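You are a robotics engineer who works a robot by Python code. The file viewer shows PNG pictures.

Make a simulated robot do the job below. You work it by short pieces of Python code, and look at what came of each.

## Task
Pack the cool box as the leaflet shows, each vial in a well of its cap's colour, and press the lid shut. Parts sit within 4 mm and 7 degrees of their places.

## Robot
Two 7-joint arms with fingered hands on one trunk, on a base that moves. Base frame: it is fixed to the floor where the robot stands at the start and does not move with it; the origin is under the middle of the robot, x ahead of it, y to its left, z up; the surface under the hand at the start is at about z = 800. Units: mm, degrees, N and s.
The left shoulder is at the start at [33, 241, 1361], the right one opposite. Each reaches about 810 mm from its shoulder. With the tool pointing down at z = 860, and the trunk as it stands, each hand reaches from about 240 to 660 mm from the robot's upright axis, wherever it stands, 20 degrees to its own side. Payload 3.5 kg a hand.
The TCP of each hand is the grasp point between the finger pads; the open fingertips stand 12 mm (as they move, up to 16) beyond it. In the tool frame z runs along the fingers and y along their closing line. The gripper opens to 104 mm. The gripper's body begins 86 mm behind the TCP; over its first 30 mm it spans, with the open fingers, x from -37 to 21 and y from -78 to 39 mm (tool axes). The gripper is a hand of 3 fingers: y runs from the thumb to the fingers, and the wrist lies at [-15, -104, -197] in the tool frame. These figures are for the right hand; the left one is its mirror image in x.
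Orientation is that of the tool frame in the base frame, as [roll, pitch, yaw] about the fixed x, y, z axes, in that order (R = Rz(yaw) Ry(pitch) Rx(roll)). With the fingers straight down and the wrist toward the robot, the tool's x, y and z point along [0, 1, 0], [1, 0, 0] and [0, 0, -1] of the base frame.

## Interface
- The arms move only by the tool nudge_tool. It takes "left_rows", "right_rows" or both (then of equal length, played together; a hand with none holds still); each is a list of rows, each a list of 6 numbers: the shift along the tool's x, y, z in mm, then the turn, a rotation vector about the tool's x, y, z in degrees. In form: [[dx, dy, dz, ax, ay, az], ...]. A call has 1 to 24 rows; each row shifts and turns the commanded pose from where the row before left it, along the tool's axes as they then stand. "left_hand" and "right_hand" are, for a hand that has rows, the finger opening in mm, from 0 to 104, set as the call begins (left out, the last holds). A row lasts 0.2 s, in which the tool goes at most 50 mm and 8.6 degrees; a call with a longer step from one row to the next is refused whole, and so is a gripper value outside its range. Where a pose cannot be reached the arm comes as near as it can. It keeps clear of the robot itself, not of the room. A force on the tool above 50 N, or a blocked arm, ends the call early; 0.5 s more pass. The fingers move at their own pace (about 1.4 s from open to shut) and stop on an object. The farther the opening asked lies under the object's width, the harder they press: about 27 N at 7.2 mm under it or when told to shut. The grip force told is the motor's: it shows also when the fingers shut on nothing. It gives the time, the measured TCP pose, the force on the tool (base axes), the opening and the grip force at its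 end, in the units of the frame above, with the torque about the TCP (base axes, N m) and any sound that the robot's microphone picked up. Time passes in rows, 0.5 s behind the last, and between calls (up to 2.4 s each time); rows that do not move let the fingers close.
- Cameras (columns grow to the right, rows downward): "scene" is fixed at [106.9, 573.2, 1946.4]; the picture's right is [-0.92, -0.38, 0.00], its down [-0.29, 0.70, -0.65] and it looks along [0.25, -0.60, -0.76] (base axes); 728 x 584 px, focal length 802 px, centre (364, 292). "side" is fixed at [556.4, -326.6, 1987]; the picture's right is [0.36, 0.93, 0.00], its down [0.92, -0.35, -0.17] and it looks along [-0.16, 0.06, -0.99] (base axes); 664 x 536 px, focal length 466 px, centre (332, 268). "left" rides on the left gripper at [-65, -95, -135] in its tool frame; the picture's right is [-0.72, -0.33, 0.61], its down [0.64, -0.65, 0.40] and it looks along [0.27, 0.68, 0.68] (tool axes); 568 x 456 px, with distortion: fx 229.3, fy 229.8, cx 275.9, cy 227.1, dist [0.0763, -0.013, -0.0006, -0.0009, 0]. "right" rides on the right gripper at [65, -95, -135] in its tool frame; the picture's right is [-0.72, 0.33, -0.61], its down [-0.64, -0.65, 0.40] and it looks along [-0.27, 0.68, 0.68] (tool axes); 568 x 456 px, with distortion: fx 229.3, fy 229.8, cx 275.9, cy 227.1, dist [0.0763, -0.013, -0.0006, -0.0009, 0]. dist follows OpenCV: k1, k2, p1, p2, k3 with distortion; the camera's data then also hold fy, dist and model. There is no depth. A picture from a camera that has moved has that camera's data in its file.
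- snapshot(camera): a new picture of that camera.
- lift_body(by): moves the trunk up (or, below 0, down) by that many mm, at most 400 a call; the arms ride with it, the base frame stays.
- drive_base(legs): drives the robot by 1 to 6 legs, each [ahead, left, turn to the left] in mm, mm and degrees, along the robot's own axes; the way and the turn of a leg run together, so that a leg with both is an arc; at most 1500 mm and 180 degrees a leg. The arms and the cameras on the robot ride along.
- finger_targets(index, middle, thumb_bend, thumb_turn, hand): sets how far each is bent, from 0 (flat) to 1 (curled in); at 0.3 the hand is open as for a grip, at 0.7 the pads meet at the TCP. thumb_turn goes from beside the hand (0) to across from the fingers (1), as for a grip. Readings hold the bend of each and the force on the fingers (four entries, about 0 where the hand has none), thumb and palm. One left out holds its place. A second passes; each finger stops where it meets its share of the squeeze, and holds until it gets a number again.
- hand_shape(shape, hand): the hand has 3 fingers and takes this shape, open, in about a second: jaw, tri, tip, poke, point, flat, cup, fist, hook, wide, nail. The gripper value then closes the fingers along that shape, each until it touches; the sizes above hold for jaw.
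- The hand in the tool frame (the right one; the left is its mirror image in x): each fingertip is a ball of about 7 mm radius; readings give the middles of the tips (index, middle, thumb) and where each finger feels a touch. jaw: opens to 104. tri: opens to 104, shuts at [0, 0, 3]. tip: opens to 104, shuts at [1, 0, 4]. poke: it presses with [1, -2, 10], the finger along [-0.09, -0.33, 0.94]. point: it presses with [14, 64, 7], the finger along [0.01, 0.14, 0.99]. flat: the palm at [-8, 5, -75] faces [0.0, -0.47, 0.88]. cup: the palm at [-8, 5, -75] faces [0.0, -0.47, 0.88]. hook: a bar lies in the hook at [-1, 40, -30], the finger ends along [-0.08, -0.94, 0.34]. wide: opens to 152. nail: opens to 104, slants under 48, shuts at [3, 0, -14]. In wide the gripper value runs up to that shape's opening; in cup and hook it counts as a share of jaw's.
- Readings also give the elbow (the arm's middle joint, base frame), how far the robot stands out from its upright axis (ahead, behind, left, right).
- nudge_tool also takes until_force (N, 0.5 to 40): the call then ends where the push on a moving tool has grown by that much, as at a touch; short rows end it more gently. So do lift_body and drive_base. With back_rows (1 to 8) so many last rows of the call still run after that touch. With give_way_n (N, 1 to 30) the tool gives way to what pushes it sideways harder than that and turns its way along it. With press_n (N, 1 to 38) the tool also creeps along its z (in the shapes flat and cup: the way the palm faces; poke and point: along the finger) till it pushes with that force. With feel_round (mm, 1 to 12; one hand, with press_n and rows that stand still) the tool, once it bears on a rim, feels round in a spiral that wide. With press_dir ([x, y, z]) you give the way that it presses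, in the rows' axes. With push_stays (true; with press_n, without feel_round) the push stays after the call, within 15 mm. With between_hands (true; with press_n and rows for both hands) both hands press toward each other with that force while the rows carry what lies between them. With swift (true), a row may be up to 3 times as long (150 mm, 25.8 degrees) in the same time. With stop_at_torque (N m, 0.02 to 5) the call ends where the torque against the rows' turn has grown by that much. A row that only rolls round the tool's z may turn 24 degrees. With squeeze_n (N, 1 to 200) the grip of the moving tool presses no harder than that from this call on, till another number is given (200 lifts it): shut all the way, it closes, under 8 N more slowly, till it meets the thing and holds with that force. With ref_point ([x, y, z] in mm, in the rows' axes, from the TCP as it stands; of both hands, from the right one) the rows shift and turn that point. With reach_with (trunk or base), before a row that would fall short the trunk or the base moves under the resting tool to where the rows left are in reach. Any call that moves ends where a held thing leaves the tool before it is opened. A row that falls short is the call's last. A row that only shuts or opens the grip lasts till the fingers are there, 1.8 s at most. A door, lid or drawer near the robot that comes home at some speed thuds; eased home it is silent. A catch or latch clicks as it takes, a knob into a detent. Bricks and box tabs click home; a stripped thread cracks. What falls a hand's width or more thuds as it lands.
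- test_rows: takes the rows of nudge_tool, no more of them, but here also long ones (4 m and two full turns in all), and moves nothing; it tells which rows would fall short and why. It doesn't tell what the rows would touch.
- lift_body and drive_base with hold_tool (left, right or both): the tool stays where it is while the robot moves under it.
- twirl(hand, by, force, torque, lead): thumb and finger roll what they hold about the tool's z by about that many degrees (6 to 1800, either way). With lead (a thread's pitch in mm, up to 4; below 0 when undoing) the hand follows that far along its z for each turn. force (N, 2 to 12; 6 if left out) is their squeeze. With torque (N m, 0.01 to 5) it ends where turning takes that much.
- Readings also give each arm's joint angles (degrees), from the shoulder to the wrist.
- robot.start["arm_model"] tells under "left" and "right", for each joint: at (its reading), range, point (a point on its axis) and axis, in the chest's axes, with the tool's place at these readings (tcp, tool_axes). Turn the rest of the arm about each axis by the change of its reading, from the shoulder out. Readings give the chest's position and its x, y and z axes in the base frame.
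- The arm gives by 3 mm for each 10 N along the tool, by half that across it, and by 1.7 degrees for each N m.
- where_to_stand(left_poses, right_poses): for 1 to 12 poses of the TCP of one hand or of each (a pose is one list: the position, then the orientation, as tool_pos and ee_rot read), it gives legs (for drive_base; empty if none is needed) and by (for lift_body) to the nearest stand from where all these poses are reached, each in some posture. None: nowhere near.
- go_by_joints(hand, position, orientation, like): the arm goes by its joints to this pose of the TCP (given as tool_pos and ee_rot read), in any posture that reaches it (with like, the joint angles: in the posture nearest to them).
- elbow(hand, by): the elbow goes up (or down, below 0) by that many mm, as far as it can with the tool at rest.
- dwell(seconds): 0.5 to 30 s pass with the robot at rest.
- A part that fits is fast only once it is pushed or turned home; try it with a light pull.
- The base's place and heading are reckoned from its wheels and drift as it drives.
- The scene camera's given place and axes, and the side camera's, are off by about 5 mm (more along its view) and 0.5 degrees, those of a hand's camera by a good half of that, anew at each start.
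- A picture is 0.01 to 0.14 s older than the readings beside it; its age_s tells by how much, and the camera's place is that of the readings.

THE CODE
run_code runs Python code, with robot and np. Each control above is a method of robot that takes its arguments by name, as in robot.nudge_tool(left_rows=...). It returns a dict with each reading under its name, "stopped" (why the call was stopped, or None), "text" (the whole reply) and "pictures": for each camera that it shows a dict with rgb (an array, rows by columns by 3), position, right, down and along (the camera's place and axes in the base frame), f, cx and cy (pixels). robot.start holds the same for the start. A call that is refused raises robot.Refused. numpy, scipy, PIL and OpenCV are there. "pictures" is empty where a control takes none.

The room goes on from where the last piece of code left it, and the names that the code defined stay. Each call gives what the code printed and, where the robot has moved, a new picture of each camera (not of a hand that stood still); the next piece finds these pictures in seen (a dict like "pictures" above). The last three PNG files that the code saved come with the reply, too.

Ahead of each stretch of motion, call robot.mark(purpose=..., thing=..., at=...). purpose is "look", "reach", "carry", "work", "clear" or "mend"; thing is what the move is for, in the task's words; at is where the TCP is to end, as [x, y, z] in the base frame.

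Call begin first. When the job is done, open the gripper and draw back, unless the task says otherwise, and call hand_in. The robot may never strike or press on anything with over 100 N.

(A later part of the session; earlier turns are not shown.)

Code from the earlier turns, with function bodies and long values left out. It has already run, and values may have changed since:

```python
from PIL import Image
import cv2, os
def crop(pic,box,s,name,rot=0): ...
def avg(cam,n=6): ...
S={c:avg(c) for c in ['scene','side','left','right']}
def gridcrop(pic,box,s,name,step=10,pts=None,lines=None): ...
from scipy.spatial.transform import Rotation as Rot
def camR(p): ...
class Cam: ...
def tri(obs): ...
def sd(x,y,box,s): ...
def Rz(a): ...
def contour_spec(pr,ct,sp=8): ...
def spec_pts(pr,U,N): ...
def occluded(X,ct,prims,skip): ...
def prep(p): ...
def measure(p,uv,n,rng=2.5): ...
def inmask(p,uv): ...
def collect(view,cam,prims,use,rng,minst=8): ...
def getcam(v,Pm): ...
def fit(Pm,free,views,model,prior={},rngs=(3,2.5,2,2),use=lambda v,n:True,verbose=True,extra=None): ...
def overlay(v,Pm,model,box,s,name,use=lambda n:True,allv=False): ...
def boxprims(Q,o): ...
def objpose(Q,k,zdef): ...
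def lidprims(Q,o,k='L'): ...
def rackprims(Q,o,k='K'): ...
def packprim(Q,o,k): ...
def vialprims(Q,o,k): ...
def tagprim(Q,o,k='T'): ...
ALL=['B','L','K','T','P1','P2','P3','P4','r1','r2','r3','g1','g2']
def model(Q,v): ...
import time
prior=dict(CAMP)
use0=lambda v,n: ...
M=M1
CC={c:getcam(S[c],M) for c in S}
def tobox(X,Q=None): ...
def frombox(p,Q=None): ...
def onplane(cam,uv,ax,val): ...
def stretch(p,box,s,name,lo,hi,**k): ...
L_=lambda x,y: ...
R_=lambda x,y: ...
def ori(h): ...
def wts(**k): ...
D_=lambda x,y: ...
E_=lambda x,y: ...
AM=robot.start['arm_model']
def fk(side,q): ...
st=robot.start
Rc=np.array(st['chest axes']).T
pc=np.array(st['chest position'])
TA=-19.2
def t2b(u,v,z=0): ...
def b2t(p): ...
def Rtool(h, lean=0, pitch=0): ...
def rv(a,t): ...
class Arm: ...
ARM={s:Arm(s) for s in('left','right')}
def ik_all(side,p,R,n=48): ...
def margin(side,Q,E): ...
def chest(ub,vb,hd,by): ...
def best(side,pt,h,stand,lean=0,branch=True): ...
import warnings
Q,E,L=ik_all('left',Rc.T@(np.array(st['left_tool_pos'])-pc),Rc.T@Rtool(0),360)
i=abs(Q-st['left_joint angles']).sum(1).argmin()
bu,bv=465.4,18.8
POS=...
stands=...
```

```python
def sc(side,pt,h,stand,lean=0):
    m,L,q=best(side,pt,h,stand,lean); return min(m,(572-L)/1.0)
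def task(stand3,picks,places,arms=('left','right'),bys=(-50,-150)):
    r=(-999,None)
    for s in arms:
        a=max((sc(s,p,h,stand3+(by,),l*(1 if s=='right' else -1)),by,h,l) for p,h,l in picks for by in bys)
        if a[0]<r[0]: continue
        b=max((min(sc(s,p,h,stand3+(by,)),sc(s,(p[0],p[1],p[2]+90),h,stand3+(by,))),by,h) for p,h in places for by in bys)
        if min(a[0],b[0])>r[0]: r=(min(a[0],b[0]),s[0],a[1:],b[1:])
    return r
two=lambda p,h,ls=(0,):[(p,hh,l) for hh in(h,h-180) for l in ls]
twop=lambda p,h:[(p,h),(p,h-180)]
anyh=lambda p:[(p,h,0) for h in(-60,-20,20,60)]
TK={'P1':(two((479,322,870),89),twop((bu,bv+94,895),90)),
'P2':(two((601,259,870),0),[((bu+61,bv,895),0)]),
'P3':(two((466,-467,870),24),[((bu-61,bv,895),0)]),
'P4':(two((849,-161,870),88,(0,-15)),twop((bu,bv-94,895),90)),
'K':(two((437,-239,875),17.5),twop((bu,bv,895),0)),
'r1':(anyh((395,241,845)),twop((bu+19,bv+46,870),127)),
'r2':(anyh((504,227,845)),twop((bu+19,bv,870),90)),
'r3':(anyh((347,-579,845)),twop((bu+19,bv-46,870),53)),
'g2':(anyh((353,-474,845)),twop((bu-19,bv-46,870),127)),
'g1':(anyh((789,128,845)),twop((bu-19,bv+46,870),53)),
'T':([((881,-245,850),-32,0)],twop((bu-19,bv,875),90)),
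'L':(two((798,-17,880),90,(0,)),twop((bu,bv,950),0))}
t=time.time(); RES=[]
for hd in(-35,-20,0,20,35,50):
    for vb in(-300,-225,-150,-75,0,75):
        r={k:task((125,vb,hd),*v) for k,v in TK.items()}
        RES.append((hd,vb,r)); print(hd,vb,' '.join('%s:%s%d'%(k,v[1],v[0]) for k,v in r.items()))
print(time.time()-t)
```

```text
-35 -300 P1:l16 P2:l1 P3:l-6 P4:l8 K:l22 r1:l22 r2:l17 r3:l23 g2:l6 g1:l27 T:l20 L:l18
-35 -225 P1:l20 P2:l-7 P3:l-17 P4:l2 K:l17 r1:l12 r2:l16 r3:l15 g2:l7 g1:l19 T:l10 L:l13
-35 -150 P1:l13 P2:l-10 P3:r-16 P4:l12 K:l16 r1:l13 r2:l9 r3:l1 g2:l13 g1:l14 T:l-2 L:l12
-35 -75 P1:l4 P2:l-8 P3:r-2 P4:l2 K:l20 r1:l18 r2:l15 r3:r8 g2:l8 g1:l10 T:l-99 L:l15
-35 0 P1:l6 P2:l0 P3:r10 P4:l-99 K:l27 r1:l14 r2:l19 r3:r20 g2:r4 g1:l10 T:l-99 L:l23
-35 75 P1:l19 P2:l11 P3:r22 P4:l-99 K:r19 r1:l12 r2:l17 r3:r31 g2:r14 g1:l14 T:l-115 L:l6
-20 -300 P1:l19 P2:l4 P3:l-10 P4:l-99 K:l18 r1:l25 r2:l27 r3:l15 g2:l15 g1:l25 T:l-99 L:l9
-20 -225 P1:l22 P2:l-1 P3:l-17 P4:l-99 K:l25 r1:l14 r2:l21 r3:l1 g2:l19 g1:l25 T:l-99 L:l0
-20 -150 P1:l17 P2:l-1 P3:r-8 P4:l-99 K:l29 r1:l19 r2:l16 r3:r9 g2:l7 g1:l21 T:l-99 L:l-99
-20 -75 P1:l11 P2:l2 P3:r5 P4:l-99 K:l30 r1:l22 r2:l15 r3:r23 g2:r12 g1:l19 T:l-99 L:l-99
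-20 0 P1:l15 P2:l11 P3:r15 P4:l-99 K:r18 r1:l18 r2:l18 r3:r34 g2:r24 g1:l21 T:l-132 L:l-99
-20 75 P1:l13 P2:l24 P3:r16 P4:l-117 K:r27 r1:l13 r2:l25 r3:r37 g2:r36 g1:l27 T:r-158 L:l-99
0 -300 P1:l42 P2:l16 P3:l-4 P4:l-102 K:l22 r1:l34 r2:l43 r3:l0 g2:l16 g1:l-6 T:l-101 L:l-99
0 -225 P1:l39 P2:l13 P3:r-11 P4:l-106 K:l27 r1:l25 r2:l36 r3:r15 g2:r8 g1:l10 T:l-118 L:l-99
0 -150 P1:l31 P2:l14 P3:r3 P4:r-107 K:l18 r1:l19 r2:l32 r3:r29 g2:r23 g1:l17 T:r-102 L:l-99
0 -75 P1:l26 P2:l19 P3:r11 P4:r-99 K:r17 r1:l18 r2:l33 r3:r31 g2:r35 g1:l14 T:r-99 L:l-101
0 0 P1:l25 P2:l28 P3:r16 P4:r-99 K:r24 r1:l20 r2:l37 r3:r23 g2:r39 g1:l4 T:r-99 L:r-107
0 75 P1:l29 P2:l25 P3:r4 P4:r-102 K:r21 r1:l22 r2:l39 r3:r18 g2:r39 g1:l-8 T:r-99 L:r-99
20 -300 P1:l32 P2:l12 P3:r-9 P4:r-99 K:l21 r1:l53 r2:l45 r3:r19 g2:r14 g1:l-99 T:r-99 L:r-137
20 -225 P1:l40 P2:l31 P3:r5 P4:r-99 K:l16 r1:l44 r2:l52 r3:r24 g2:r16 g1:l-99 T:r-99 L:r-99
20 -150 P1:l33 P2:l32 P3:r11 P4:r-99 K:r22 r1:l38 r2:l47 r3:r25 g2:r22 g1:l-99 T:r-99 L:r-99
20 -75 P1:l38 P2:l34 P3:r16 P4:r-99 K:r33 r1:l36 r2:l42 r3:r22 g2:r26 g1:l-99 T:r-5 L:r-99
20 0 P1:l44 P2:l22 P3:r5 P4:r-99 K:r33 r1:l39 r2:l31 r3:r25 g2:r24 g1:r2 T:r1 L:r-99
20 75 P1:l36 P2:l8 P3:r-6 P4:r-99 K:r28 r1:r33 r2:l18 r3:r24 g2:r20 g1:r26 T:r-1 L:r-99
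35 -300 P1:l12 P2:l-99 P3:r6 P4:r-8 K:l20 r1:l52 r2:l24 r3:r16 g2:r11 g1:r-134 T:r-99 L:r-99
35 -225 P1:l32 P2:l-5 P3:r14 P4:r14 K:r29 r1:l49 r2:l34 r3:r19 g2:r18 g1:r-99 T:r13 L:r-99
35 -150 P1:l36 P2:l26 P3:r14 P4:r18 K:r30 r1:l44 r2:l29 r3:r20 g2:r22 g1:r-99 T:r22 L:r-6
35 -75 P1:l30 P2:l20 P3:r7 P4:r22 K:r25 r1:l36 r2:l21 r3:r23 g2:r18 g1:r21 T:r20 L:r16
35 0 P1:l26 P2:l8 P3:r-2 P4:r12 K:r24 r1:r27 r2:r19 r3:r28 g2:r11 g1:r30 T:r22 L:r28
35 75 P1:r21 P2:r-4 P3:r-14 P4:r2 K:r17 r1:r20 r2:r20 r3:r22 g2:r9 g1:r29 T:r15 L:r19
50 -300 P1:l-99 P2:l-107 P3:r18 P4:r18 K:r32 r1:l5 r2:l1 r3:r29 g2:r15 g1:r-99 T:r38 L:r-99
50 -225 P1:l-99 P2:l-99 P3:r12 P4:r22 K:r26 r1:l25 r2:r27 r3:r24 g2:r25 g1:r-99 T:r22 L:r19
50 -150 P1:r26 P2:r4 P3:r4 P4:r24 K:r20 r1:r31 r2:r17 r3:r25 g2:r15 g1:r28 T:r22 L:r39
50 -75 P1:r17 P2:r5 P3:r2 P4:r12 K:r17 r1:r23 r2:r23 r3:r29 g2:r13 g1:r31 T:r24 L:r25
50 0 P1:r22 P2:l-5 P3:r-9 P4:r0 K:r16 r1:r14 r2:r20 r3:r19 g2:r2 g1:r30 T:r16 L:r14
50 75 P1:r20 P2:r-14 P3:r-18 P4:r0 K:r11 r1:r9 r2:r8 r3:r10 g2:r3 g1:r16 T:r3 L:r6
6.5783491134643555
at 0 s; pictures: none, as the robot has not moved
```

```python
POS={'P1':('left',(479,322,880),-91,0),'P1s':('left',(bu,bv+94,900),-90,0),'P1sup':('left',(bu,bv+94,990),-90,0),'P2':('left',(601,259,880),0,0),'P2up':('left',(601,259,990),0,0),'P2far':('left',(bu+61,bv,900),0,0),'P2near':('left',(bu-61,bv,900),0,0),
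'P3':('right',(466,-467,880),24,0),'P3up':('right',(466,-467,990),24,0),'P3mid':('right',(420,-230,990),10,0),'P3s':('right',(bu-61,bv,900),0,0),'P3sup':('right',(bu-61,bv,990),0,0),'P3far':('right',(bu+61,bv,990),0,0),
'P4':('right',(849,-161,880),88,0),'P4l':('right',(849,-161,880),88,-12),'P4s':('right',(bu,bv-94,990),90,0),
'K':('right',(437,-239,875),17.5,0),'K90':('right',(450,-130,1000),90,0),'Ks180':('right',(bu,bv,895),180,0),'Ks180up':('right',(bu,bv,1000),180,0),'K180':('right',(437,-239,875),197.5,0),'Ks0':('right',(bu,bv,1000),0,0),
'r1':('left',(395,241,845),-53,0),'r2':('left',(504,227,845),-53,0),'r3':('right',(347,-579,845),20,0),'g2':('right',(353,-474,845),20,0),'g1':('right',(789,128,845),35,0),
'wFL':('left',(bu+19,bv+46,870),-53,0),'wFM':('left',(bu+19,bv,870),-90,0),'wFR':('right',(bu+19,bv-46,950),53,0),'wNL':('right',(bu-19,bv+46,950),53,0),'wNR':('right',(bu-19,bv-46,950),127,0),
'T':('right',(881,-245,850),-32,0),'Ts':('right',(bu-19,bv,960),90,0),'L':('right',(798,-17,885),90,0),'Ls':('right',(bu,bv,990),0,0),'Ls180':('right',(bu,bv,990),180,0)}
stands=[(0,0,19.2,-50),(0,0,19.2,-100),(0,0,19.2,-150),(125,-90,38,-100),(125,-90,38,-150),(125,-110,40,-150),(125,-110,40,-200),(125,-120,43,-150)]
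print(' '*8,stands)
for k,(s,p,h,l) in POS.items():
    print('%-8s'%k,s[0],' '.join('%4.0f/%3.0f   '%best(s,p,h,sd_,l)[:2] for sd_ in stands))
```

```text
[(0, 0, 19.2, -50), (0, 0, 19.2, -100), (0, 0, 19.2, -150), (125, -90, 38, -100), (125, -90, 38, -150), (125, -110, 40, -150), (125, -110, 40, -200), (125, -120, 43, -150)]
P1       l  -99/621     -99/604     -99/591     -99/609     -99/596     -99/615     -99/606     -99/633   
P1s      l   20/571      25/554      28/541      30/514      32/501      30/513      32/504      26/527   
P1sup    l   28/543      30/534      31/530      33/493      34/488      32/501      32/501      28/515   
P2       l  -99/594      22/576      28/562      28/549      31/534      28/549      30/539      21/564   
P2up     l   29/560      31/551      33/547      33/523      34/518      31/533      31/533      25/548   
P2far    l    7/555      10/538      12/525      20/458      20/443      21/446      21/436      19/454   
P2near   l   23/457      23/435      23/419      26/350      21/330      22/331      18/317      23/338   
P3       r   47/469      43/446      38/428      18/331      16/306      13/292       8/273      12/290   
P3up     r   38/425      34/413      38/407      11/285       9/276       6/261       6/261       5/259   
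P3mid    r    3/248      -2/227      -4/216     -33/ 77     -43/ 32     -44/ 30     -43/ 32     -45/ 27   
P3s      r   26/361      22/334      17/312       8/310       6/287       6/300       6/284       5/300   
P3sup    r   18/316      14/300      13/292       5/273       6/264       8/278      10/278       7/279   
P3far    r   36/401      36/389      35/383      14/300      13/292      15/302      15/302      14/299   
P4       r  -99/788     -99/774     -99/764     -99/591      25/577      32/572      40/562      39/564   
P4l      r  -99/749     -99/734     -99/723      47/552      55/537      58/532      55/521      60/524   
P4s      r   37/392      34/380      32/373      -5/212      -7/200      -7/201      -7/201      -9/194   
K        r   24/340      16/307      10/279      -8/195     -18/147     -19/144     -29/ 97     -19/142   
K90      r   32/373      29/361      28/356     -12/180     -14/169     -15/166     -14/169     -16/158   
Ks180    r   27/567      27/550      26/537      44/434      41/417      42/423      39/412      44/418   
Ks180up  r   26/536      23/528      19/524      39/404      36/400      36/406      31/408      36/401   
K180     r   21/485      23/463      24/445      16/307      10/279      10/278       5/257       8/271   
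Ks0      r   27/353      24/340      23/334       9/278       8/271      11/283      11/285      10/282   
r1       l   56/485      57/459      50/438      56/458      50/437      55/455      50/439      56/472   
r2       l   29/575      37/553      41/535      37/539      41/521      37/537      40/523      31/553   
r3       r   41/513      38/488      33/468      17/431      16/408      12/397      11/378       9/397   
g2       r   39/435      38/406      29/381       8/345       9/316      11/305      10/281      -5/306   
g1       r  -99/713     -99/696     -99/682      39/564      49/546      48/550      51/537      51/544   
wFL      l   23/546      27/525      29/509      33/474      34/456      34/465      35/452      31/478   
wFM      l  -99/610     -99/592       6/578      17/533      19/517      18/525      19/513      14/536   
wFR      r   33/375      28/356      25/344      -2/225      -7/204      -5/210      -7/201      -6/206   
wNL      r   34/379      29/361      26/348       9/276       5/259       8/270       6/262       7/267   
wNR      r   50/457      48/442      45/432      13/296      10/280      11/284       9/277       9/278   
T        r  -99/724     -99/708     -99/694      55/534      51/516      50/512      45/498      50/504   
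Ts       r   41/405      36/389      34/379       5/260       2/244       3/250       2/245       2/246   
L        r  -99/745     -99/732     -99/721      40/562      49/548      50/546      54/536      54/538   
Ls       r   28/356      24/342      23/335      10/280       8/272      11/284      11/284      11/283   
Ls180    r   26/538      23/529      20/524      39/406      36/400      37/407      32/407      37/402
at 0 s; pictures: none, as the robot has not moved
```

```python
POS={'P1':('left',(479,322,880),-91,0),'P1l':('left',(479,322,880),-91,12),'P1+':('left',(479,322,880),89,0),'P1+up':('left',(479,322,990),89,0),'P1s+':('left',(bu,bv+94,900),90,0),'P1s+up':('left',(bu,bv+94,990),90,0),'P1s':('left',(bu,bv+94,900),-90,0),
'P2':('left',(601,259,880),0,0),'P2far':('left',(bu+61,bv,900),0,0),'P2near':('left',(bu-61,bv,900),0,0),'P2nearup':('left',(bu-61,bv,990),0,0),
'P3':('right',(466,-467,880),24,0),'P3mid':('right',(470,-270,990),57,0),'P3s':('right',(bu,bv-94,990),90,0),
'P4':('right',(849,-161,880),88,0),'P4s':('right',(bu+61,bv,990),180,0),
'K180':('right',(437,-239,875),197.5,0),'K90':('right',(470,-110,1000),90,0),'Ks0':('right',(bu,bv,1000),0,0),'Ks0d':('right',(bu,bv,895),0,0),
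'r1':('left',(395,241,845),-53,0),'r2':('left',(504,227,845),-53,0),'r3':('right',(347,-579,845),0,0),'g2':('right',(353,-474,845),0,0),'g1':('right',(789,128,845),35,0),'g1L':('left',(789,128,845),-20,0),
'wFL':('left',(bu+19,bv+46,870),-53,0),'wFM':('left',(bu+19,bv,870),-90,0),'wFR':('right',(bu+19,bv-46,950),53,0),'wNL':('right',(bu-19,bv+46,950),53,0),'wNR':('right',(bu-19,bv-46,950),127,0),'wNRl':('left',(bu-19,bv-46,950),-53,0),
'T':('right',(881,-245,850),-32,0),'Ts':('right',(bu-19,bv,960),90,0),'Ts-':('right',(bu-19,bv,960),-90,0),'L':('right',(798,-17,885),90,0),'Ls':('right',(bu,bv,990),0,0),'Ls180':('right',(bu,bv,990),180,0)}
stands=[(0,0,19.2,-150),(0,0,19.2,-200),(125,-60,40,-170),(125,-60,0,-170),(125,-100,40,-170),(125,-100,0,-170),(125,-100,-10,-170),(60,-60,10,-170)]
print(' '*8,stands)
for k,(s,p,h,l) in POS.items():
    print('%-8s'%k,s[0],' '.join('%4.0f/%3.0f   '%best(s,p,h,sd_,l)[:2] for sd_ in stands))
```

```text
[(0, 0, 19.2, -150), (0, 0, 19.2, -200), (125, -60, 40, -170), (125, -60, 0, -170), (125, -100, 40, -170), (125, -100, 0, -170), (125, -100, -10, -170), (60, -60, 10, -170)]
P1       l  -99/591      16/582     -99/585      44/433     -99/605      40/457      31/434      38/520   
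P1l      l   45/554      42/544      38/551      40/403      31/572      46/428      30/408      47/486   
P1+      l   26/528      25/518      25/486      16/327      30/493      15/334      13/300      21/429   
P1+up    l   23/511      21/511      25/472       9/307      29/480       7/314       8/277      20/413   
P1s+     l    1/560       2/552       4/484      -2/352       9/474      -5/334       3/295      10/446   
P1s+up   l    3/549       2/549       4/475       3/339       9/465       3/321      -1/280      15/436   
P1s      l   28/541      30/533      27/499      23/338      30/507      25/345      17/309      51/442   
P2       l   28/562      31/552      27/530      31/370      29/541      34/382      26/349      60/470   
P2far    l   12/525      13/516      13/451      18/316      19/442      14/300       6/261      39/411   
P2near   l   23/419      23/408      23/337      -2/225      21/326      -7/201     -14/169      16/305   
P2nearup l   23/404      23/404      20/324      -7/204      17/313     -12/178     -20/140      12/290   
P3       r   38/428      36/415      21/329      22/332      13/293      16/307      23/337      27/354   
P3mid    r   26/350      26/350     -10/187       9/276     -16/159       8/269      17/311      15/301   
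P3s      r   32/373      32/373     -11/181      25/345      -9/195      29/361      39/400      30/364   
P4       r  -99/764     -99/757      35/569     -99/713      36/567     -99/716     -99/758     -99/736   
P4s      r    6/578       2/579      31/415      -1/580      30/441     -99/604     -99/638     -99/594   
K180     r   24/445      20/432       5/258      28/407       7/266      28/420      25/458      25/427   
K90      r   33/375      33/377     -11/181      24/339     -10/187      27/351      37/391      29/360   
Ks0      r   23/334      23/336      -0/234      20/366       8/273      13/400       5/425      29/372   
Ks0d     r   27/354      24/341       4/254      18/379      12/290      13/412       6/436      29/385   
r1       l   50/438      45/421      46/423      11/283      51/443      16/307      12/290      29/362   
r2       l   41/535      44/522      38/512      29/359      38/527      33/376      26/350      54/451   
r3       r   34/434      33/417      13/404      24/340       6/368      16/306      19/318      26/354   
g2       r   26/349      21/328      -3/309       5/257      -0/276      -1/229       3/247       8/273   
g1       r  -99/682     -99/671      60/516     -99/676      52/538     -99/698     -99/733     -99/691   
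g1L      l  -99/765     -99/756     -99/717      43/559     -99/720      42/560      63/521     -99/663   
wFL      l   29/509      30/497      29/455      15/303      33/458      15/303       7/267      40/403   
wFM      l    6/578      11/567      13/519      31/368      18/519      30/364      20/325      46/470   
wFR      r   25/344      23/338     -13/171      22/333      -8/198      28/356      29/391      26/348   
wNL      r   26/348      25/343      -3/220      28/365       5/256      21/396      12/424      32/374   
wNR      r   45/432      41/427       4/252      42/417       9/274      35/437      22/474      47/434   
wNRl     l   21/480      22/476      21/410       7/268      27/404       4/253      -5/212      31/367   
T        r  -99/694     -99/684      49/501     -99/651      49/504     -99/658     -99/699     -99/672   
Ts       r   34/379      33/375      -5/211      32/374       1/239      33/398      22/432      36/388   
Ts-      r    3/471       5/468      23/371      -3/506      21/408     -10/540     -23/564       0/511   
L        r  -99/721     -99/714      53/530     -99/688      54/539     -99/700     -99/740     -99/708   
Ls       r   23/335      23/335      -0/234      19/366       8/273      13/400       5/425      29/372   
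Ls180    r   20/524      16/524      31/370      13/531      35/398       3/557     -99/590      17/544
at 0 s; pictures: none, as the robot has not moved
```

```python
from scipy.spatial.transform import Slerp
LAST=dict(st); VIEWS=list(S.values()); LOG=[]
def pose(side,r=None):
    r=r or LAST
    return np.array(r[side+'_tool_pos'],float),Rot.from_euler('xyz',r[side+'_ee_rot'],degrees=True).as_matrix()
CAMT={}
for s in('left','right'):
    p,R=pose(s); c=Cam(S[s]); print(s,(R.T@(c.t-p)).round(1),Rot.from_matrix(R.T@c.R).as_rotvec(degrees=True).round(2))
def path_rows(p0,R0,wps,vmax=36,wmax=7.5,blend=25,ramp=2.0,rampout=None):
    """wps: list of (p,R) ; rounded polyline, eased"""
    Ps=[np.array(p0,float)]+[np.array(w[0],float) for w in wps]; Rs=[R0]+[w[1] for w in wps]
    cost=[max(np.linalg.norm(Ps[i+1]-Ps[i])/vmax,np.degrees(Rot.from_matrix(Rs[i].T@Rs[i+1]).magnitude())/wmax,1e-3) for i in range(len(wps))]
    T=np.concatenate([[0],np.cumsum(cost)]); tt=np.linspace(0,T[-1],600)
    Pd=np.stack([np.interp(tt,T,[p[k] for p in Ps]) for k in range(3)],1)
    qd=Slerp(T,Rot.from_matrix(np.array(Rs)))(tt).as_quat()
    for i in range(1,len(qd)):
        if qd[i]@qd[i-1]<0: qd[i]*=-1
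    w=int(min(250,blend/vmax/T[-1]*600))
    if w>0 and len(wps)>1:
        def sm(A):
            B=np.concatenate([2*A[0]-A[w:0:-1],A,2*A[-1]-A[-2:-w-2:-1]]); k=np.ones(2*w+1)/(2*w+1)
            return np.stack([np.convolve(B[:,j],k,'valid') for j in range(A.shape[1])],1)
        Pd=sm(Pd); qd=sm(qd)
    Rd=Rot.from_quat(qd)
    c=np.concatenate([[0],np.cumsum(np.maximum(np.maximum(np.linalg.norm(np.diff(Pd,axis=0),axis=1)/vmax,np.degrees((Rd[:-1].inv()*Rd[1:]).magnitude())/wmax),1e-9))])
    ro=ramp if rampout is None else rampout
    for n in range(1,200):
        k=np.arange(n); v=np.minimum(1,np.minimum((k+1)/(ramp+1),(n-k)/(ro+1)))
        if v.sum()>=c[-1]: break
    sN=np.cumsum(v)/v.sum()*c[-1]; idx=np.interp(sN,c,np.arange(600))
    Pn=np.stack([np.interp(idx,np.arange(600),Pd[:,j]) for j in range(3)],1); Rn=Slerp(np.arange(600),Rd)(np.clip(idx,0,599)).as_matrix()
    Pn[-1]=Ps[-1]; Rn[-1]=Rs[-1]
    rows=[];p,R=Ps[0],R0
    for a,b in zip(Pn,Rn):
        rows.append([float(x) for x in np.concatenate([R.T@(a-p),Rot.from_matrix(R.T@b).as_rotvec(degrees=True)])]); p,R=a,b
    return rows,Pn,Rn
def show(r,sides=('left','right')):
    if r.get('stopped'): print('STOPPED',r['stopped'])
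    for s in sides:
        if s+'_tool_pos' not in r: continue
        print(s,'pos',r[s+'_tool_pos'],'rot',r[s+'_ee_rot'],'F',r.get(s+'_wrist_force'),'T',r.get(s+'_ft_torque'),'w',r.get(s+'_grip_width'),'gf',r.get(s+'_finger_force'))
        print('   tips',r.get(s+'_fingertips'),'ff',r.get(s+'_finger forces'),'q',r.get(s+'_joint angles'))
    known=('clock','left_','right_','trunk travel','robot x','stands out','chest ')
    for l in r['text'].split('\n'):
        if not l.startswith(known): print('  |',l)
def upd(r):
    LAST.update({k:v for k,v in r.items() if k!='pictures'}); LOG.append({k:v for k,v in r.items() if k!='pictures'}); return r
robot.mark(purpose='reach',thing='ice pack',at=[253,-520,933])
r=upd(robot.lift_body(by=-150)); print(r['text'])
```

```text
left [ -63.6  -96.2 -134.5] [ -38.91  -47.78 -134.27]
right [  65.5  -94.  -135. ] [-38.86  48.   134.51]
clock: 2.4
left_tool_pos: [444.1, 104.4, 973.6]
left_ee_rot: [179.9, 0.0, 90.0]
left_wrist_force: [0.4, 0.7, -0.3]
left_ft_torque: [0.01, -0.02, 0.02]
left_grip_width: 103.9
left_finger_force: 0.1
left_shape: jaw
left_bend: [0.3, 0.3, 0.3, 0.97]
left_finger forces: [0.1, 0.0, 0.0, 0.0, 0.0, 0.1]
left_fingertips: [[-5.8, 57.5, 3.1], [11.4, 59.4, 4.4], [-0.1, -58.8, 1.8]]
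left_joint angles: [27.5, -9.8, -21.3, 128.6, -16.4, -115.3, 11.1]
left_elbow: [193.2, 180.1, 939.2]
right_tool_pos: [253.7, -518.1, 933.8]
right_ee_rot: [180.0, 0.0, 90.1]
right_wrist_force: [0.3, -0.1, 0.1]
right_ft_torque: [0.01, 0.02, 0.02]
right_grip_width: 103.6
right_finger_force: 0.0
right_shape: jaw
right_bend: [0.3, 0.3, 0.3, 0.97]
right_finger forces: [0.0, 0.0, 0.0, 0.1, 0.0, 0.1]
right_fingertips: [[6.3, 58.4, 2.7], [-10.7, 58.8, 4.0], [-0.3, -58.6, 1.2]]
right_joint angles: [-32.7, 32.0, 64.9, 126.0, 70.2, -82.4, -18.2]
right_elbow: [-80.9, -422.6, 1015.4]
trunk travel left (down, up): [-305.0, 449.0]
robot x, y, heading: [-0.8, 5.3, 0.1]
stands out: [521.0, 240.0, 301.0, 579.0]
chest position: [43.5, 0.3, 1211.0]
chest axes: [[0.9924, 0.0, -0.1228], [0.0, 1.0, 0.0], [0.1228, 0.0, 0.9924]]
at 2 s; pictures: scene, right, left, side
```

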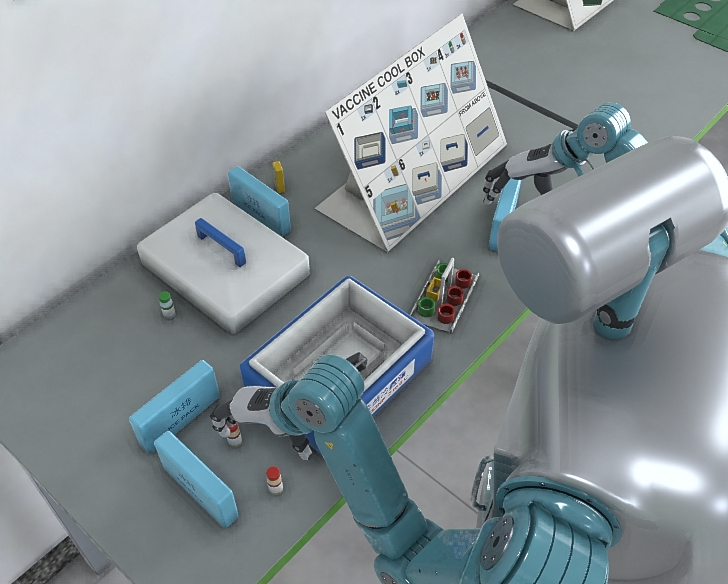

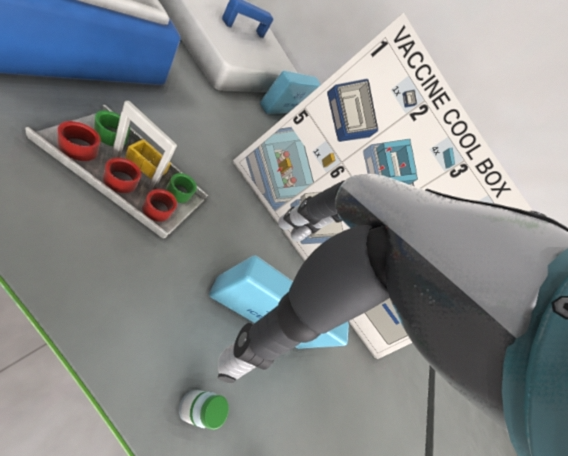

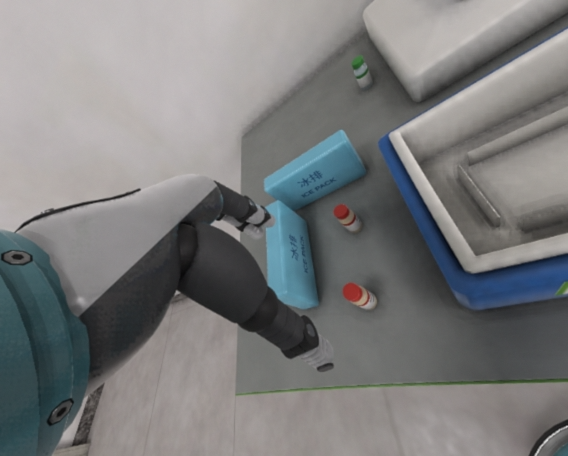

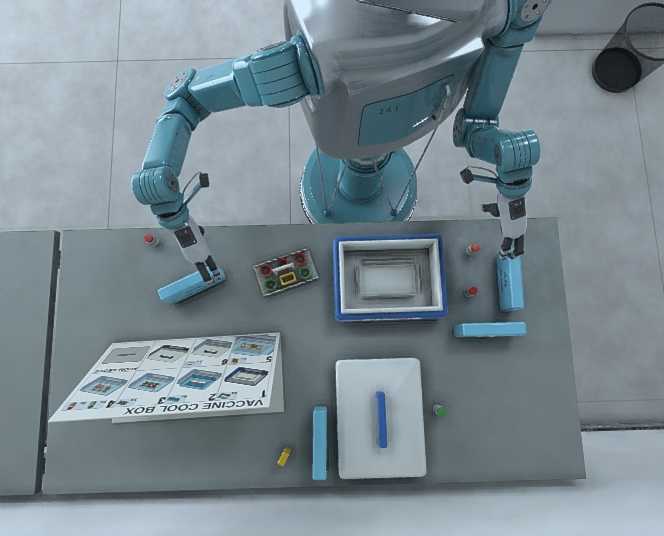

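```python
def chest(ub,vb,hd,by):
    pit=np.radians(2.11-0.03296*by); R=Rz(TA+hd)@rv([0,1,0],pit)
    return t2b(ub,vb)+Rz(TA+hd)@np.array([354*np.sin(pit),0,1361.3+by]),R
def robot_spheres(r):
    Rc_=np.array(r['chest axes']).T; pc_=np.array(r['chest position']); out=[]
    for s in('left','right'):
        p,R,pts,_=fk(s,r[s+'_joint angles']); P=pc_+pts@Rc_.T; tp,tR=pose(s,r); sg=1 if s=='right' else -1
        segs=[(P[0],P[1],80),(P[1],P[3],70),(P[3],P[5],60),(P[5],tp+tR@[-8*sg,-30,-100],58),(tp+tR@[65*sg,-95,-135],tp+tR@[30*sg,-85,-170],30),(tp+tR@[-8*sg,-30,-100],tp+tR@[-5*sg,25,-75],36)]
        for i,t in enumerate(r[s+'_fingertips']):
            t=np.array(t); b=np.array([0,-42,-85]) if i==2 else np.array([t[0]*1.3,max(t[1]+8,36),-45])
            segs.append((tp+tR@t,tp+tR@b,13))
        for a,b,rad in segs:
            for f in np.linspace(0,1,max(2,int(np.linalg.norm(a-b)/rad*2)+1)): out.append((a+(b-a)*f,rad,s))
    for z in(-300,-200,-100,0):
        for y in(-60,60): out.append((pc_+Rc_@[0,y,z],150,'t'))
    for x in(-60,20,100): out.append((pc_+Rc_@[x,0,260],110,'t'))
    return out
def hand_mask(side,r):
    # finger region in the hand camera, from spheres + fixed polygon for the palm
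    poly=[(0,225),(200,170),(225,182),(232,228),(262,262),(262,305),(232,330),(178,296),(100,390),(60,456),(0,456)]
    if side=='right': poly=[(552-a if a>0 else 568,b+3) for a,b in poly]
    return poly
def addview(cam,p,r,objs,vid,w=1):
    v=dict(p); v['cam']=cam; v['id']=vid; v['objs']=list(objs); v['w']=w; v['r']={k:x for k,x in r.items() if k!='pictures'}
    c=Cam(v); masks=[]
    sp=[x for x in robot_spheres(v['r']) if x[2]!=cam]
    if cam in('left','right'):
        masks.append(hand_mask(cam,r)); tp,tR=pose(cam,v['r'])
        for i,t in enumerate(v['r'][cam+'_fingertips']):
            t=np.array(t); b=np.array([0,-42,-70]) if i==2 else np.array([t[0]*1.3,max(t[1]+8,36),-45])
            for f in np.linspace(0,1,10): sp.append((tp+tR@(t+(b-t)*f),9.5+6*f,cam))
    Hh,W=v['rgb'].shape[:2]; m=np.zeros((Hh,W),np.uint8)
    for poly in masks: cv2.fillPoly(m,[np.int32(poly)],1)
    an=np.linspace(0,2*np.pi,16,endpoint=False)
    for cc,rad,_ in sp:
        d=cc-c.t; L=np.linalg.norm(d); d/=L
        if L<rad*1.1 or d@c.R[:,2]<0.25: continue
        e1=np.cross(d,[0.3,0.5,0.81]); e1/=np.linalg.norm(e1); e2=np.cross(d,e1); k=rad/np.sqrt(L*L-rad*rad)
        D=d+k*(np.outer(np.cos(an),e1)+np.outer(np.sin(an),e2)); D=D[D@c.R[:,2]>0.15]
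        if len(D)<3: continue
        cv2.fillConvexPoly(m,cv2.convexHull(np.int32(np.clip(c.proj(c.t+D*100),-2000,2000))),1)
    # the leaflet stands in front of things behind it
    v['mask']=m
    return v
def inmask(p,uv):
    Hh,W=p['rgb'].shape[:2]
    ok=(uv[:,0]>4)&(uv[:,0]<W-4)&(uv[:,1]>4)&(uv[:,1]<Hh-4)
    for poly in p.get('masks',[]):
        c=np.float32(poly); ok&=np.array([cv2.pointPolygonTest(c,(float(a),float(b)),False)<0 for a,b in uv],bool)
    if 'mask' in p: ok&=p['mask'][np.clip(uv[:,1],0,Hh-1).astype(int),np.clip(uv[:,0],0,W-1).astype(int)]==0
    return ok
LF=[tri([(CC['scene'],a),(CC['side'],b)]) for a,b in [((325,112.4),(269,407.3)),((462.4,13.6),(47.6,422)),((507,144),(112,343)),((387.6,252.4),(279.5,332))]]
print(np.round(LF))
e1=(LF[1]-LF[0]+LF[2]-LF[3])/2; e2=(LF[0]-LF[3]+LF[1]-LF[2])/2
RL=np.array([e1/np.linalg.norm(e1),e2/np.linalg.norm(e2),np.cross(e1,e2)/np.linalg.norm(np.cross(e1,e2))]).T
LEAF=('box',np.mean(LF,0),RL,(np.linalg.norm(e1)/2+4,np.linalg.norm(e2)/2+4,2),0.5)
_model=model
def model(Q,v):
    o=_model(Q,v); o['occleaf']=LEAF; return o
def grab(cams,objs,tag,n=3,keep=True):
    out={}
    for c in cams:
        v=addview(c,avg(c,n),LAST,objs,c+tag); out[c]=v
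        if keep: VIEWS.append(v)
    return out
V=grab(['left','right','scene'],ALL,'1')
for s in('left','right'):
    p,R=pose(s); c=Cam(V[s]); print(s,(R.T@(c.t-p)).round(1),Rot.from_matrix(R.T@c.R).as_rotvec(degrees=True).round(2))
def rect_leaf(v,name):
    a,b=np.meshgrid(np.linspace(0,1,1500),np.linspace(0,1,1000)); X=LF[0]+a[...,None]*e1-b[...,None]*e2
    uv=(getcam(v,M).proj(X)-0.5).astype(np.float32); Image.fromarray(cv2.remap(v['rgb'],uv[...,0],uv[...,1],cv2.INTER_CUBIC)).save(name)
rect_leaf(V['right'],'a.png')
overlay(V['right'],M,model,(0,0,360,440),3.2,'b.png',lambda n:n[:3]!='occ')
overlay(V['left'],M,model,(230,0,568,345),4,'c.png',lambda n:n[:3]!='occ')
```

```text
[[ 618. -481. 1061.]
 [ 493. -885. 1061.]
 [ 348. -839.  802.]
 [ 473. -436.  799.]]
left [ -64.4  -94.2 -135.9] [ -38.74  -47.86 -134.31]
right [  64.9  -95.1 -134.7] [-38.86  47.98 134.54]
at 2 s; pictures: a.png, b.png, c.png
```

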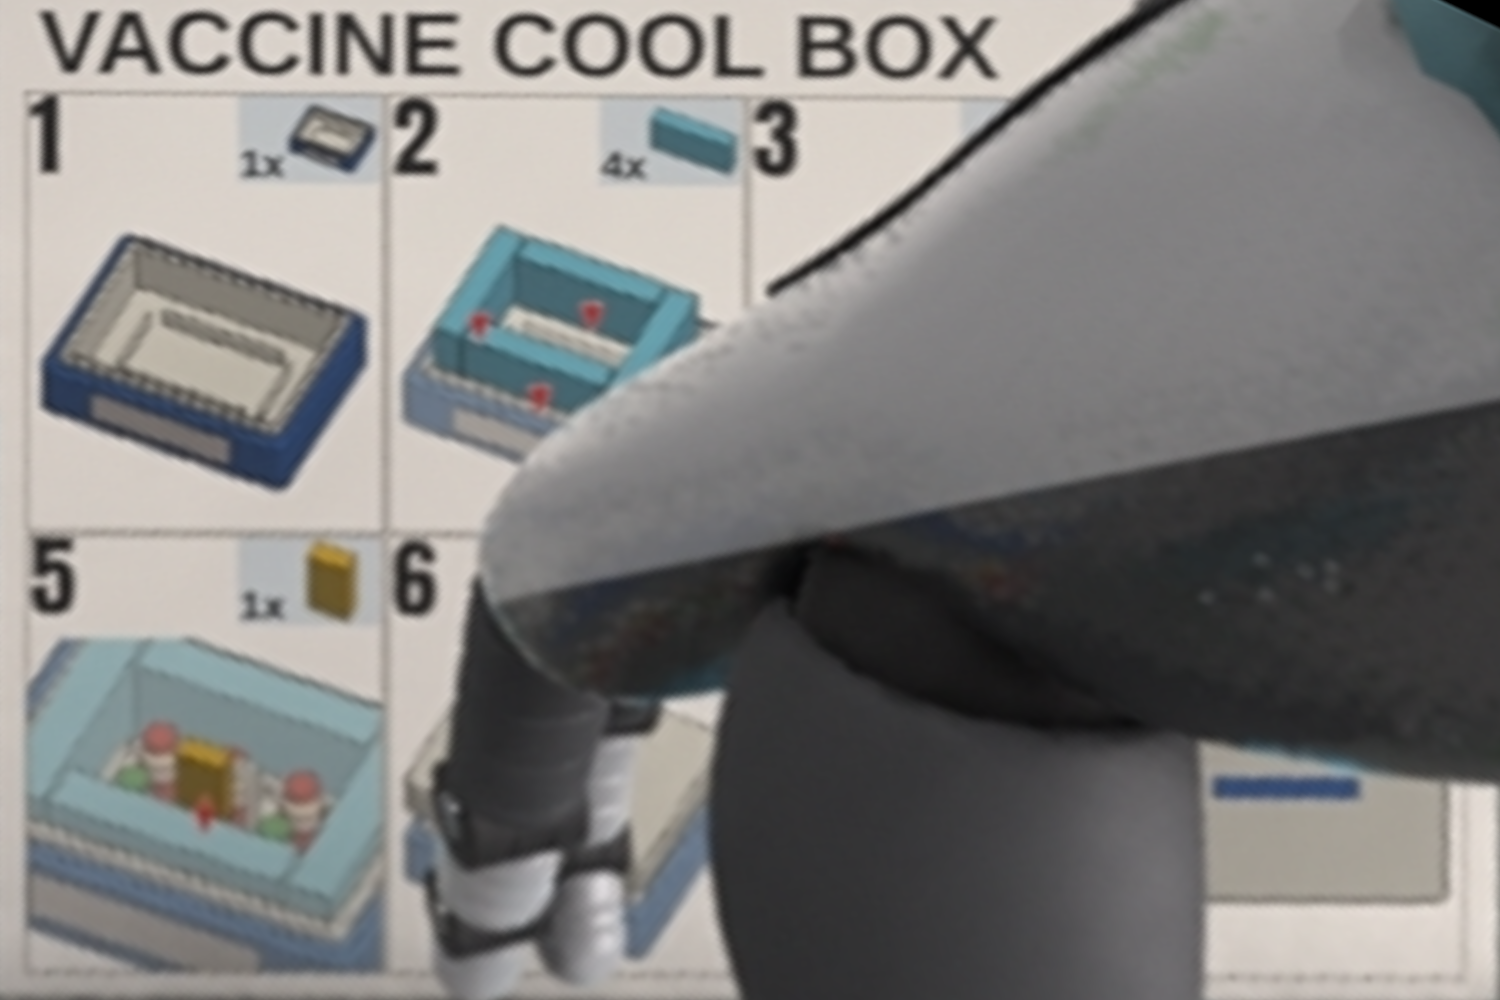

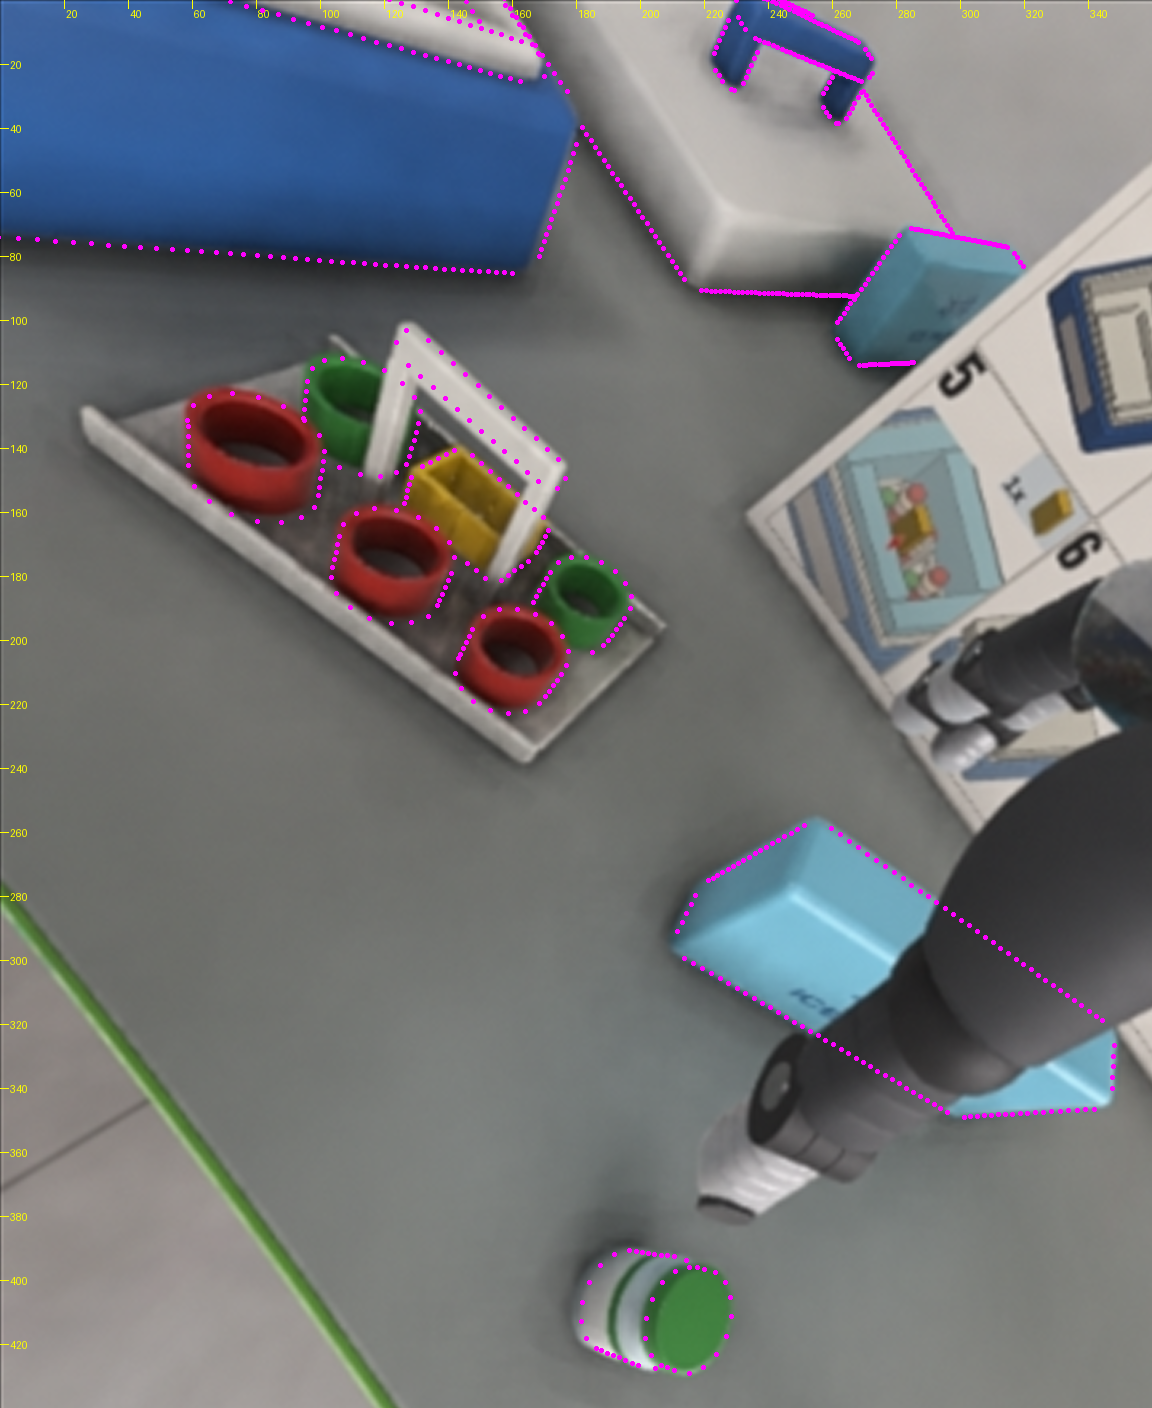

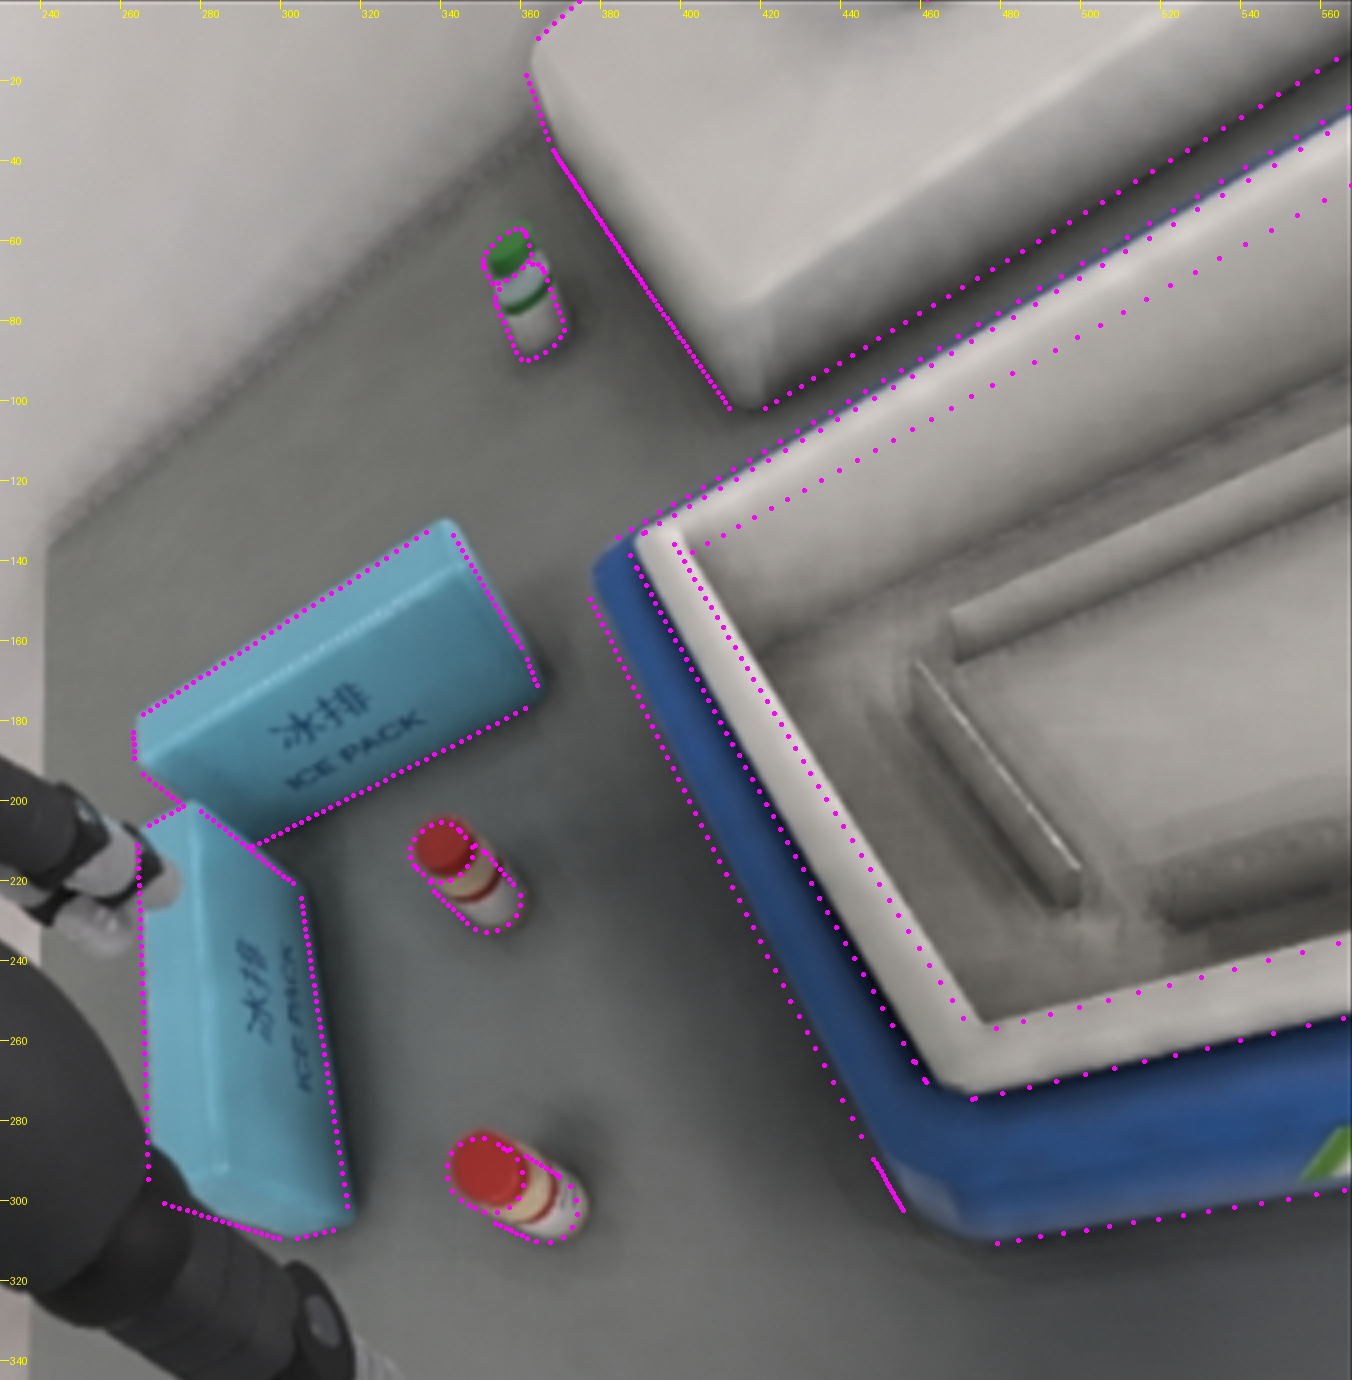

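```python
def rackprims(Q,o,k='K'):
    c,R=objpose(Q,k,Q['z0']); b0=Q['kB']
    for i,(a,b) in enumerate([(-1,1),(-1,0),(-1,-1),(1,1),(1,-1)]):
        o[k+'w%d'%i]=('cyl',c+R@[a*Q['kq'],b*Q['kp'],(Q['kH']+b0)/2],R,Q['kR'],(Q['kH']-b0)/2,'')
    o[k+'bar']=('box',c+R@[0,0,Q['khH']-Q['khT']/2],R,(Q['khW']/2,Q['khL']/2,Q['khT']/2),0.8,'')
    for s in(-1,1):
        hz=(Q['khH']-Q['khT']-b0)/2
        o[k+'post%d'%s]=('box',c+R@[0,s*(Q['khL']-Q['khP'])/2,b0+hz],R,(Q['khW']/2,Q['khP']/2,hz),0.8,'nobot')
    o[k+'yel']=('box',c+R@[Q['kyq'],0,(Q['kyH']+b0)/2],R,(Q['kyW']/2,Q['kyL']/2,(Q['kyH']-b0)/2),0.5,'nobot')
M.update({'kB':4.,'khT':10.,'khP':6.})
def addvp(v,M,prior,sp=0.8,sr=0.1):
    for a in 'xyzabc':
        M.setdefault(v['id']+'.'+a,0.); prior[v['id']+'.'+a]=(0,sp if a in 'xyz' else sr)
for v in VIEWS:
    if v['cam'] in('left','right'): addvp(v,M,prior)
prior.update({'rr':(1.5,1),'kB':(4,1.5),'khT':(10,2),'khP':(6,1.5)})
fixed=['kL','kW','kT']
free=[k for k in M if k not in fixed]
t=time.time()
M=fit(M,free,VIEWS,model,prior,rngs=(3,2),use=use0)
print(time.time()-t)
overlay(V['right'],M,model,(0,0,360,440),3.2,'b.png',lambda n:n[:3]!='occ')
overlay(V['left'],M,model,(230,0,568,345),4,'c.png',lambda n:n[:3]!='occ')
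```

```text
[('scene0', 730, 0.13), ('side0', 883, 0.17), ('left0', 442, 0.08), ('right0', 473, 0.14), ('left1', 344, 0.1), ('right1', 313, 0.15), ('scene1', 642, 0.12)]
scene.x -0.46±2.08; scene.y -2.16±1.74; scene.z 0.51±3.03; scene.a -0.14±0.05; scene.b 0.10±0.09; scene.c 0.12±0.10; side.x -1.58±2.15; side.y -0.76±2.44; side.z -2.03±2.47; side.a -0.15±0.12; side.b 0.03±0.09; side.c -0.09±0.12; left.x -0.43±1.31; left.y -0.67±1.31; left.z -2.17±1.32; left.a -0.16±0.11; left.b -0.03±0.10; left.c -0.02±0.11; right.x -2.31±1.32; right.y -0.45±1.46; right.z 2.01±1.36; right.a -0.19±0.11; right.b 0.09±0.10; right.c -0.13±0.11; z0 798.69±1.79; pL 149.99±0.54; pW 30.01±0.29; pH 83.62±0.54; pr 4.09±0.55; P1.x 557.62±1.59; P1.y 145.68±1.61; P1.a -20.54±0.17; P2.x 652.07±1.68; P2.y 46.43±1.57; P2.a 70.27±0.22; P3.x 287.02±1.57; P3.y -593.64±1.70; P3.a 94.92±0.23; P4.x 748.27±1.97; P4.y -431.10±1.75; P4.a -21.09±0.20; B.x 445.47±1.33; B.y -135.49±1.28; B.a -19.17±0.13; bW 201.41±0.72; bL 269.28±0.78; bH 81.10±0.61; br 10.73±0.70; rW 174.30±0.73; rL 240.69±0.88; rH 87.09±0.71; rt 9.88±0.40; rr 1.49±0.94; L.x 747.79±1.87; L.y -278.32±1.62; L.a 70.62±0.14; lW 202.49±0.71; lL 267.93±0.99; lH 51.20±0.64; lr 5.25±0.90; hL 118.21±0.73; hW 17.34±0.36; hH 91.87±0.51; hT 12.00±2.00; vH 53.22±0.43; cR 9.55±0.11; cH 8.11±0.53; vR 10.91±0.11; T.x 745.90±2.42; T.y -516.73±2.58; T.a -54.63±1.74; tL 23.83±5.83; tW 13.04±0.81; tH 69.01±3.64; K.x 334.27±1.35; K.y -368.90±1.35; K.a -1.82±0.18; kp 46.05±0.17; kq 19.09±0.13; kR 14.97±0.11; kH 25.79±0.45; khL 51.74±0.36; khW 6.38±0.38; khH 84.58±0.59; r1.x 452.28±1.43; r1.y 96.55±1.47; r2.x 550.40±1.53; r2.y 47.68±1.48; g1.x 786.79±1.94; g1.y -139.17±1.65; g2.x 177.84±1.55; g2.y -562.82±1.69; r3.x 138.16±1.74; r3.y -659.75±1.95; kyq 19.19±0.38; kyH 25.68±0.74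; kyW 22.96±0.76; kyL 37.89±0.58; kB 4.60±0.58; khT 11.87±0.87; khP 5.72±0.28; left0.x 0.58±0.62; left0.y -0.59±0.61; left0.z -0.36±0.60; left0.a 0.04±0.07; left0.b 0.03±0.08; left0.c -0.01±0.07; right0.x -0.34±0.62; right0.y -0.54±0.61; right0.z -0.05±0.60; right0.a -0.02±0.07; right0.b -0.03±0.08; right0.c -0.01±0.07; left1.x -0.67±0.61; left1.y 0.45±0.61; left1.z -0.07±0.61; left1.a -0.06±0.08; left1.b -0.03±0.08; left1.c 0.00±0.07; right1.x -0.11±0.61; right1.y 0.45±0.62; right1.z 0.45±0.60; right1.a -0.01±0.07; right1.b 0.04±0.08; right1.c -0.01±0.07
81.85799074172974
at 2 s; pictures: b.png, c.png
```

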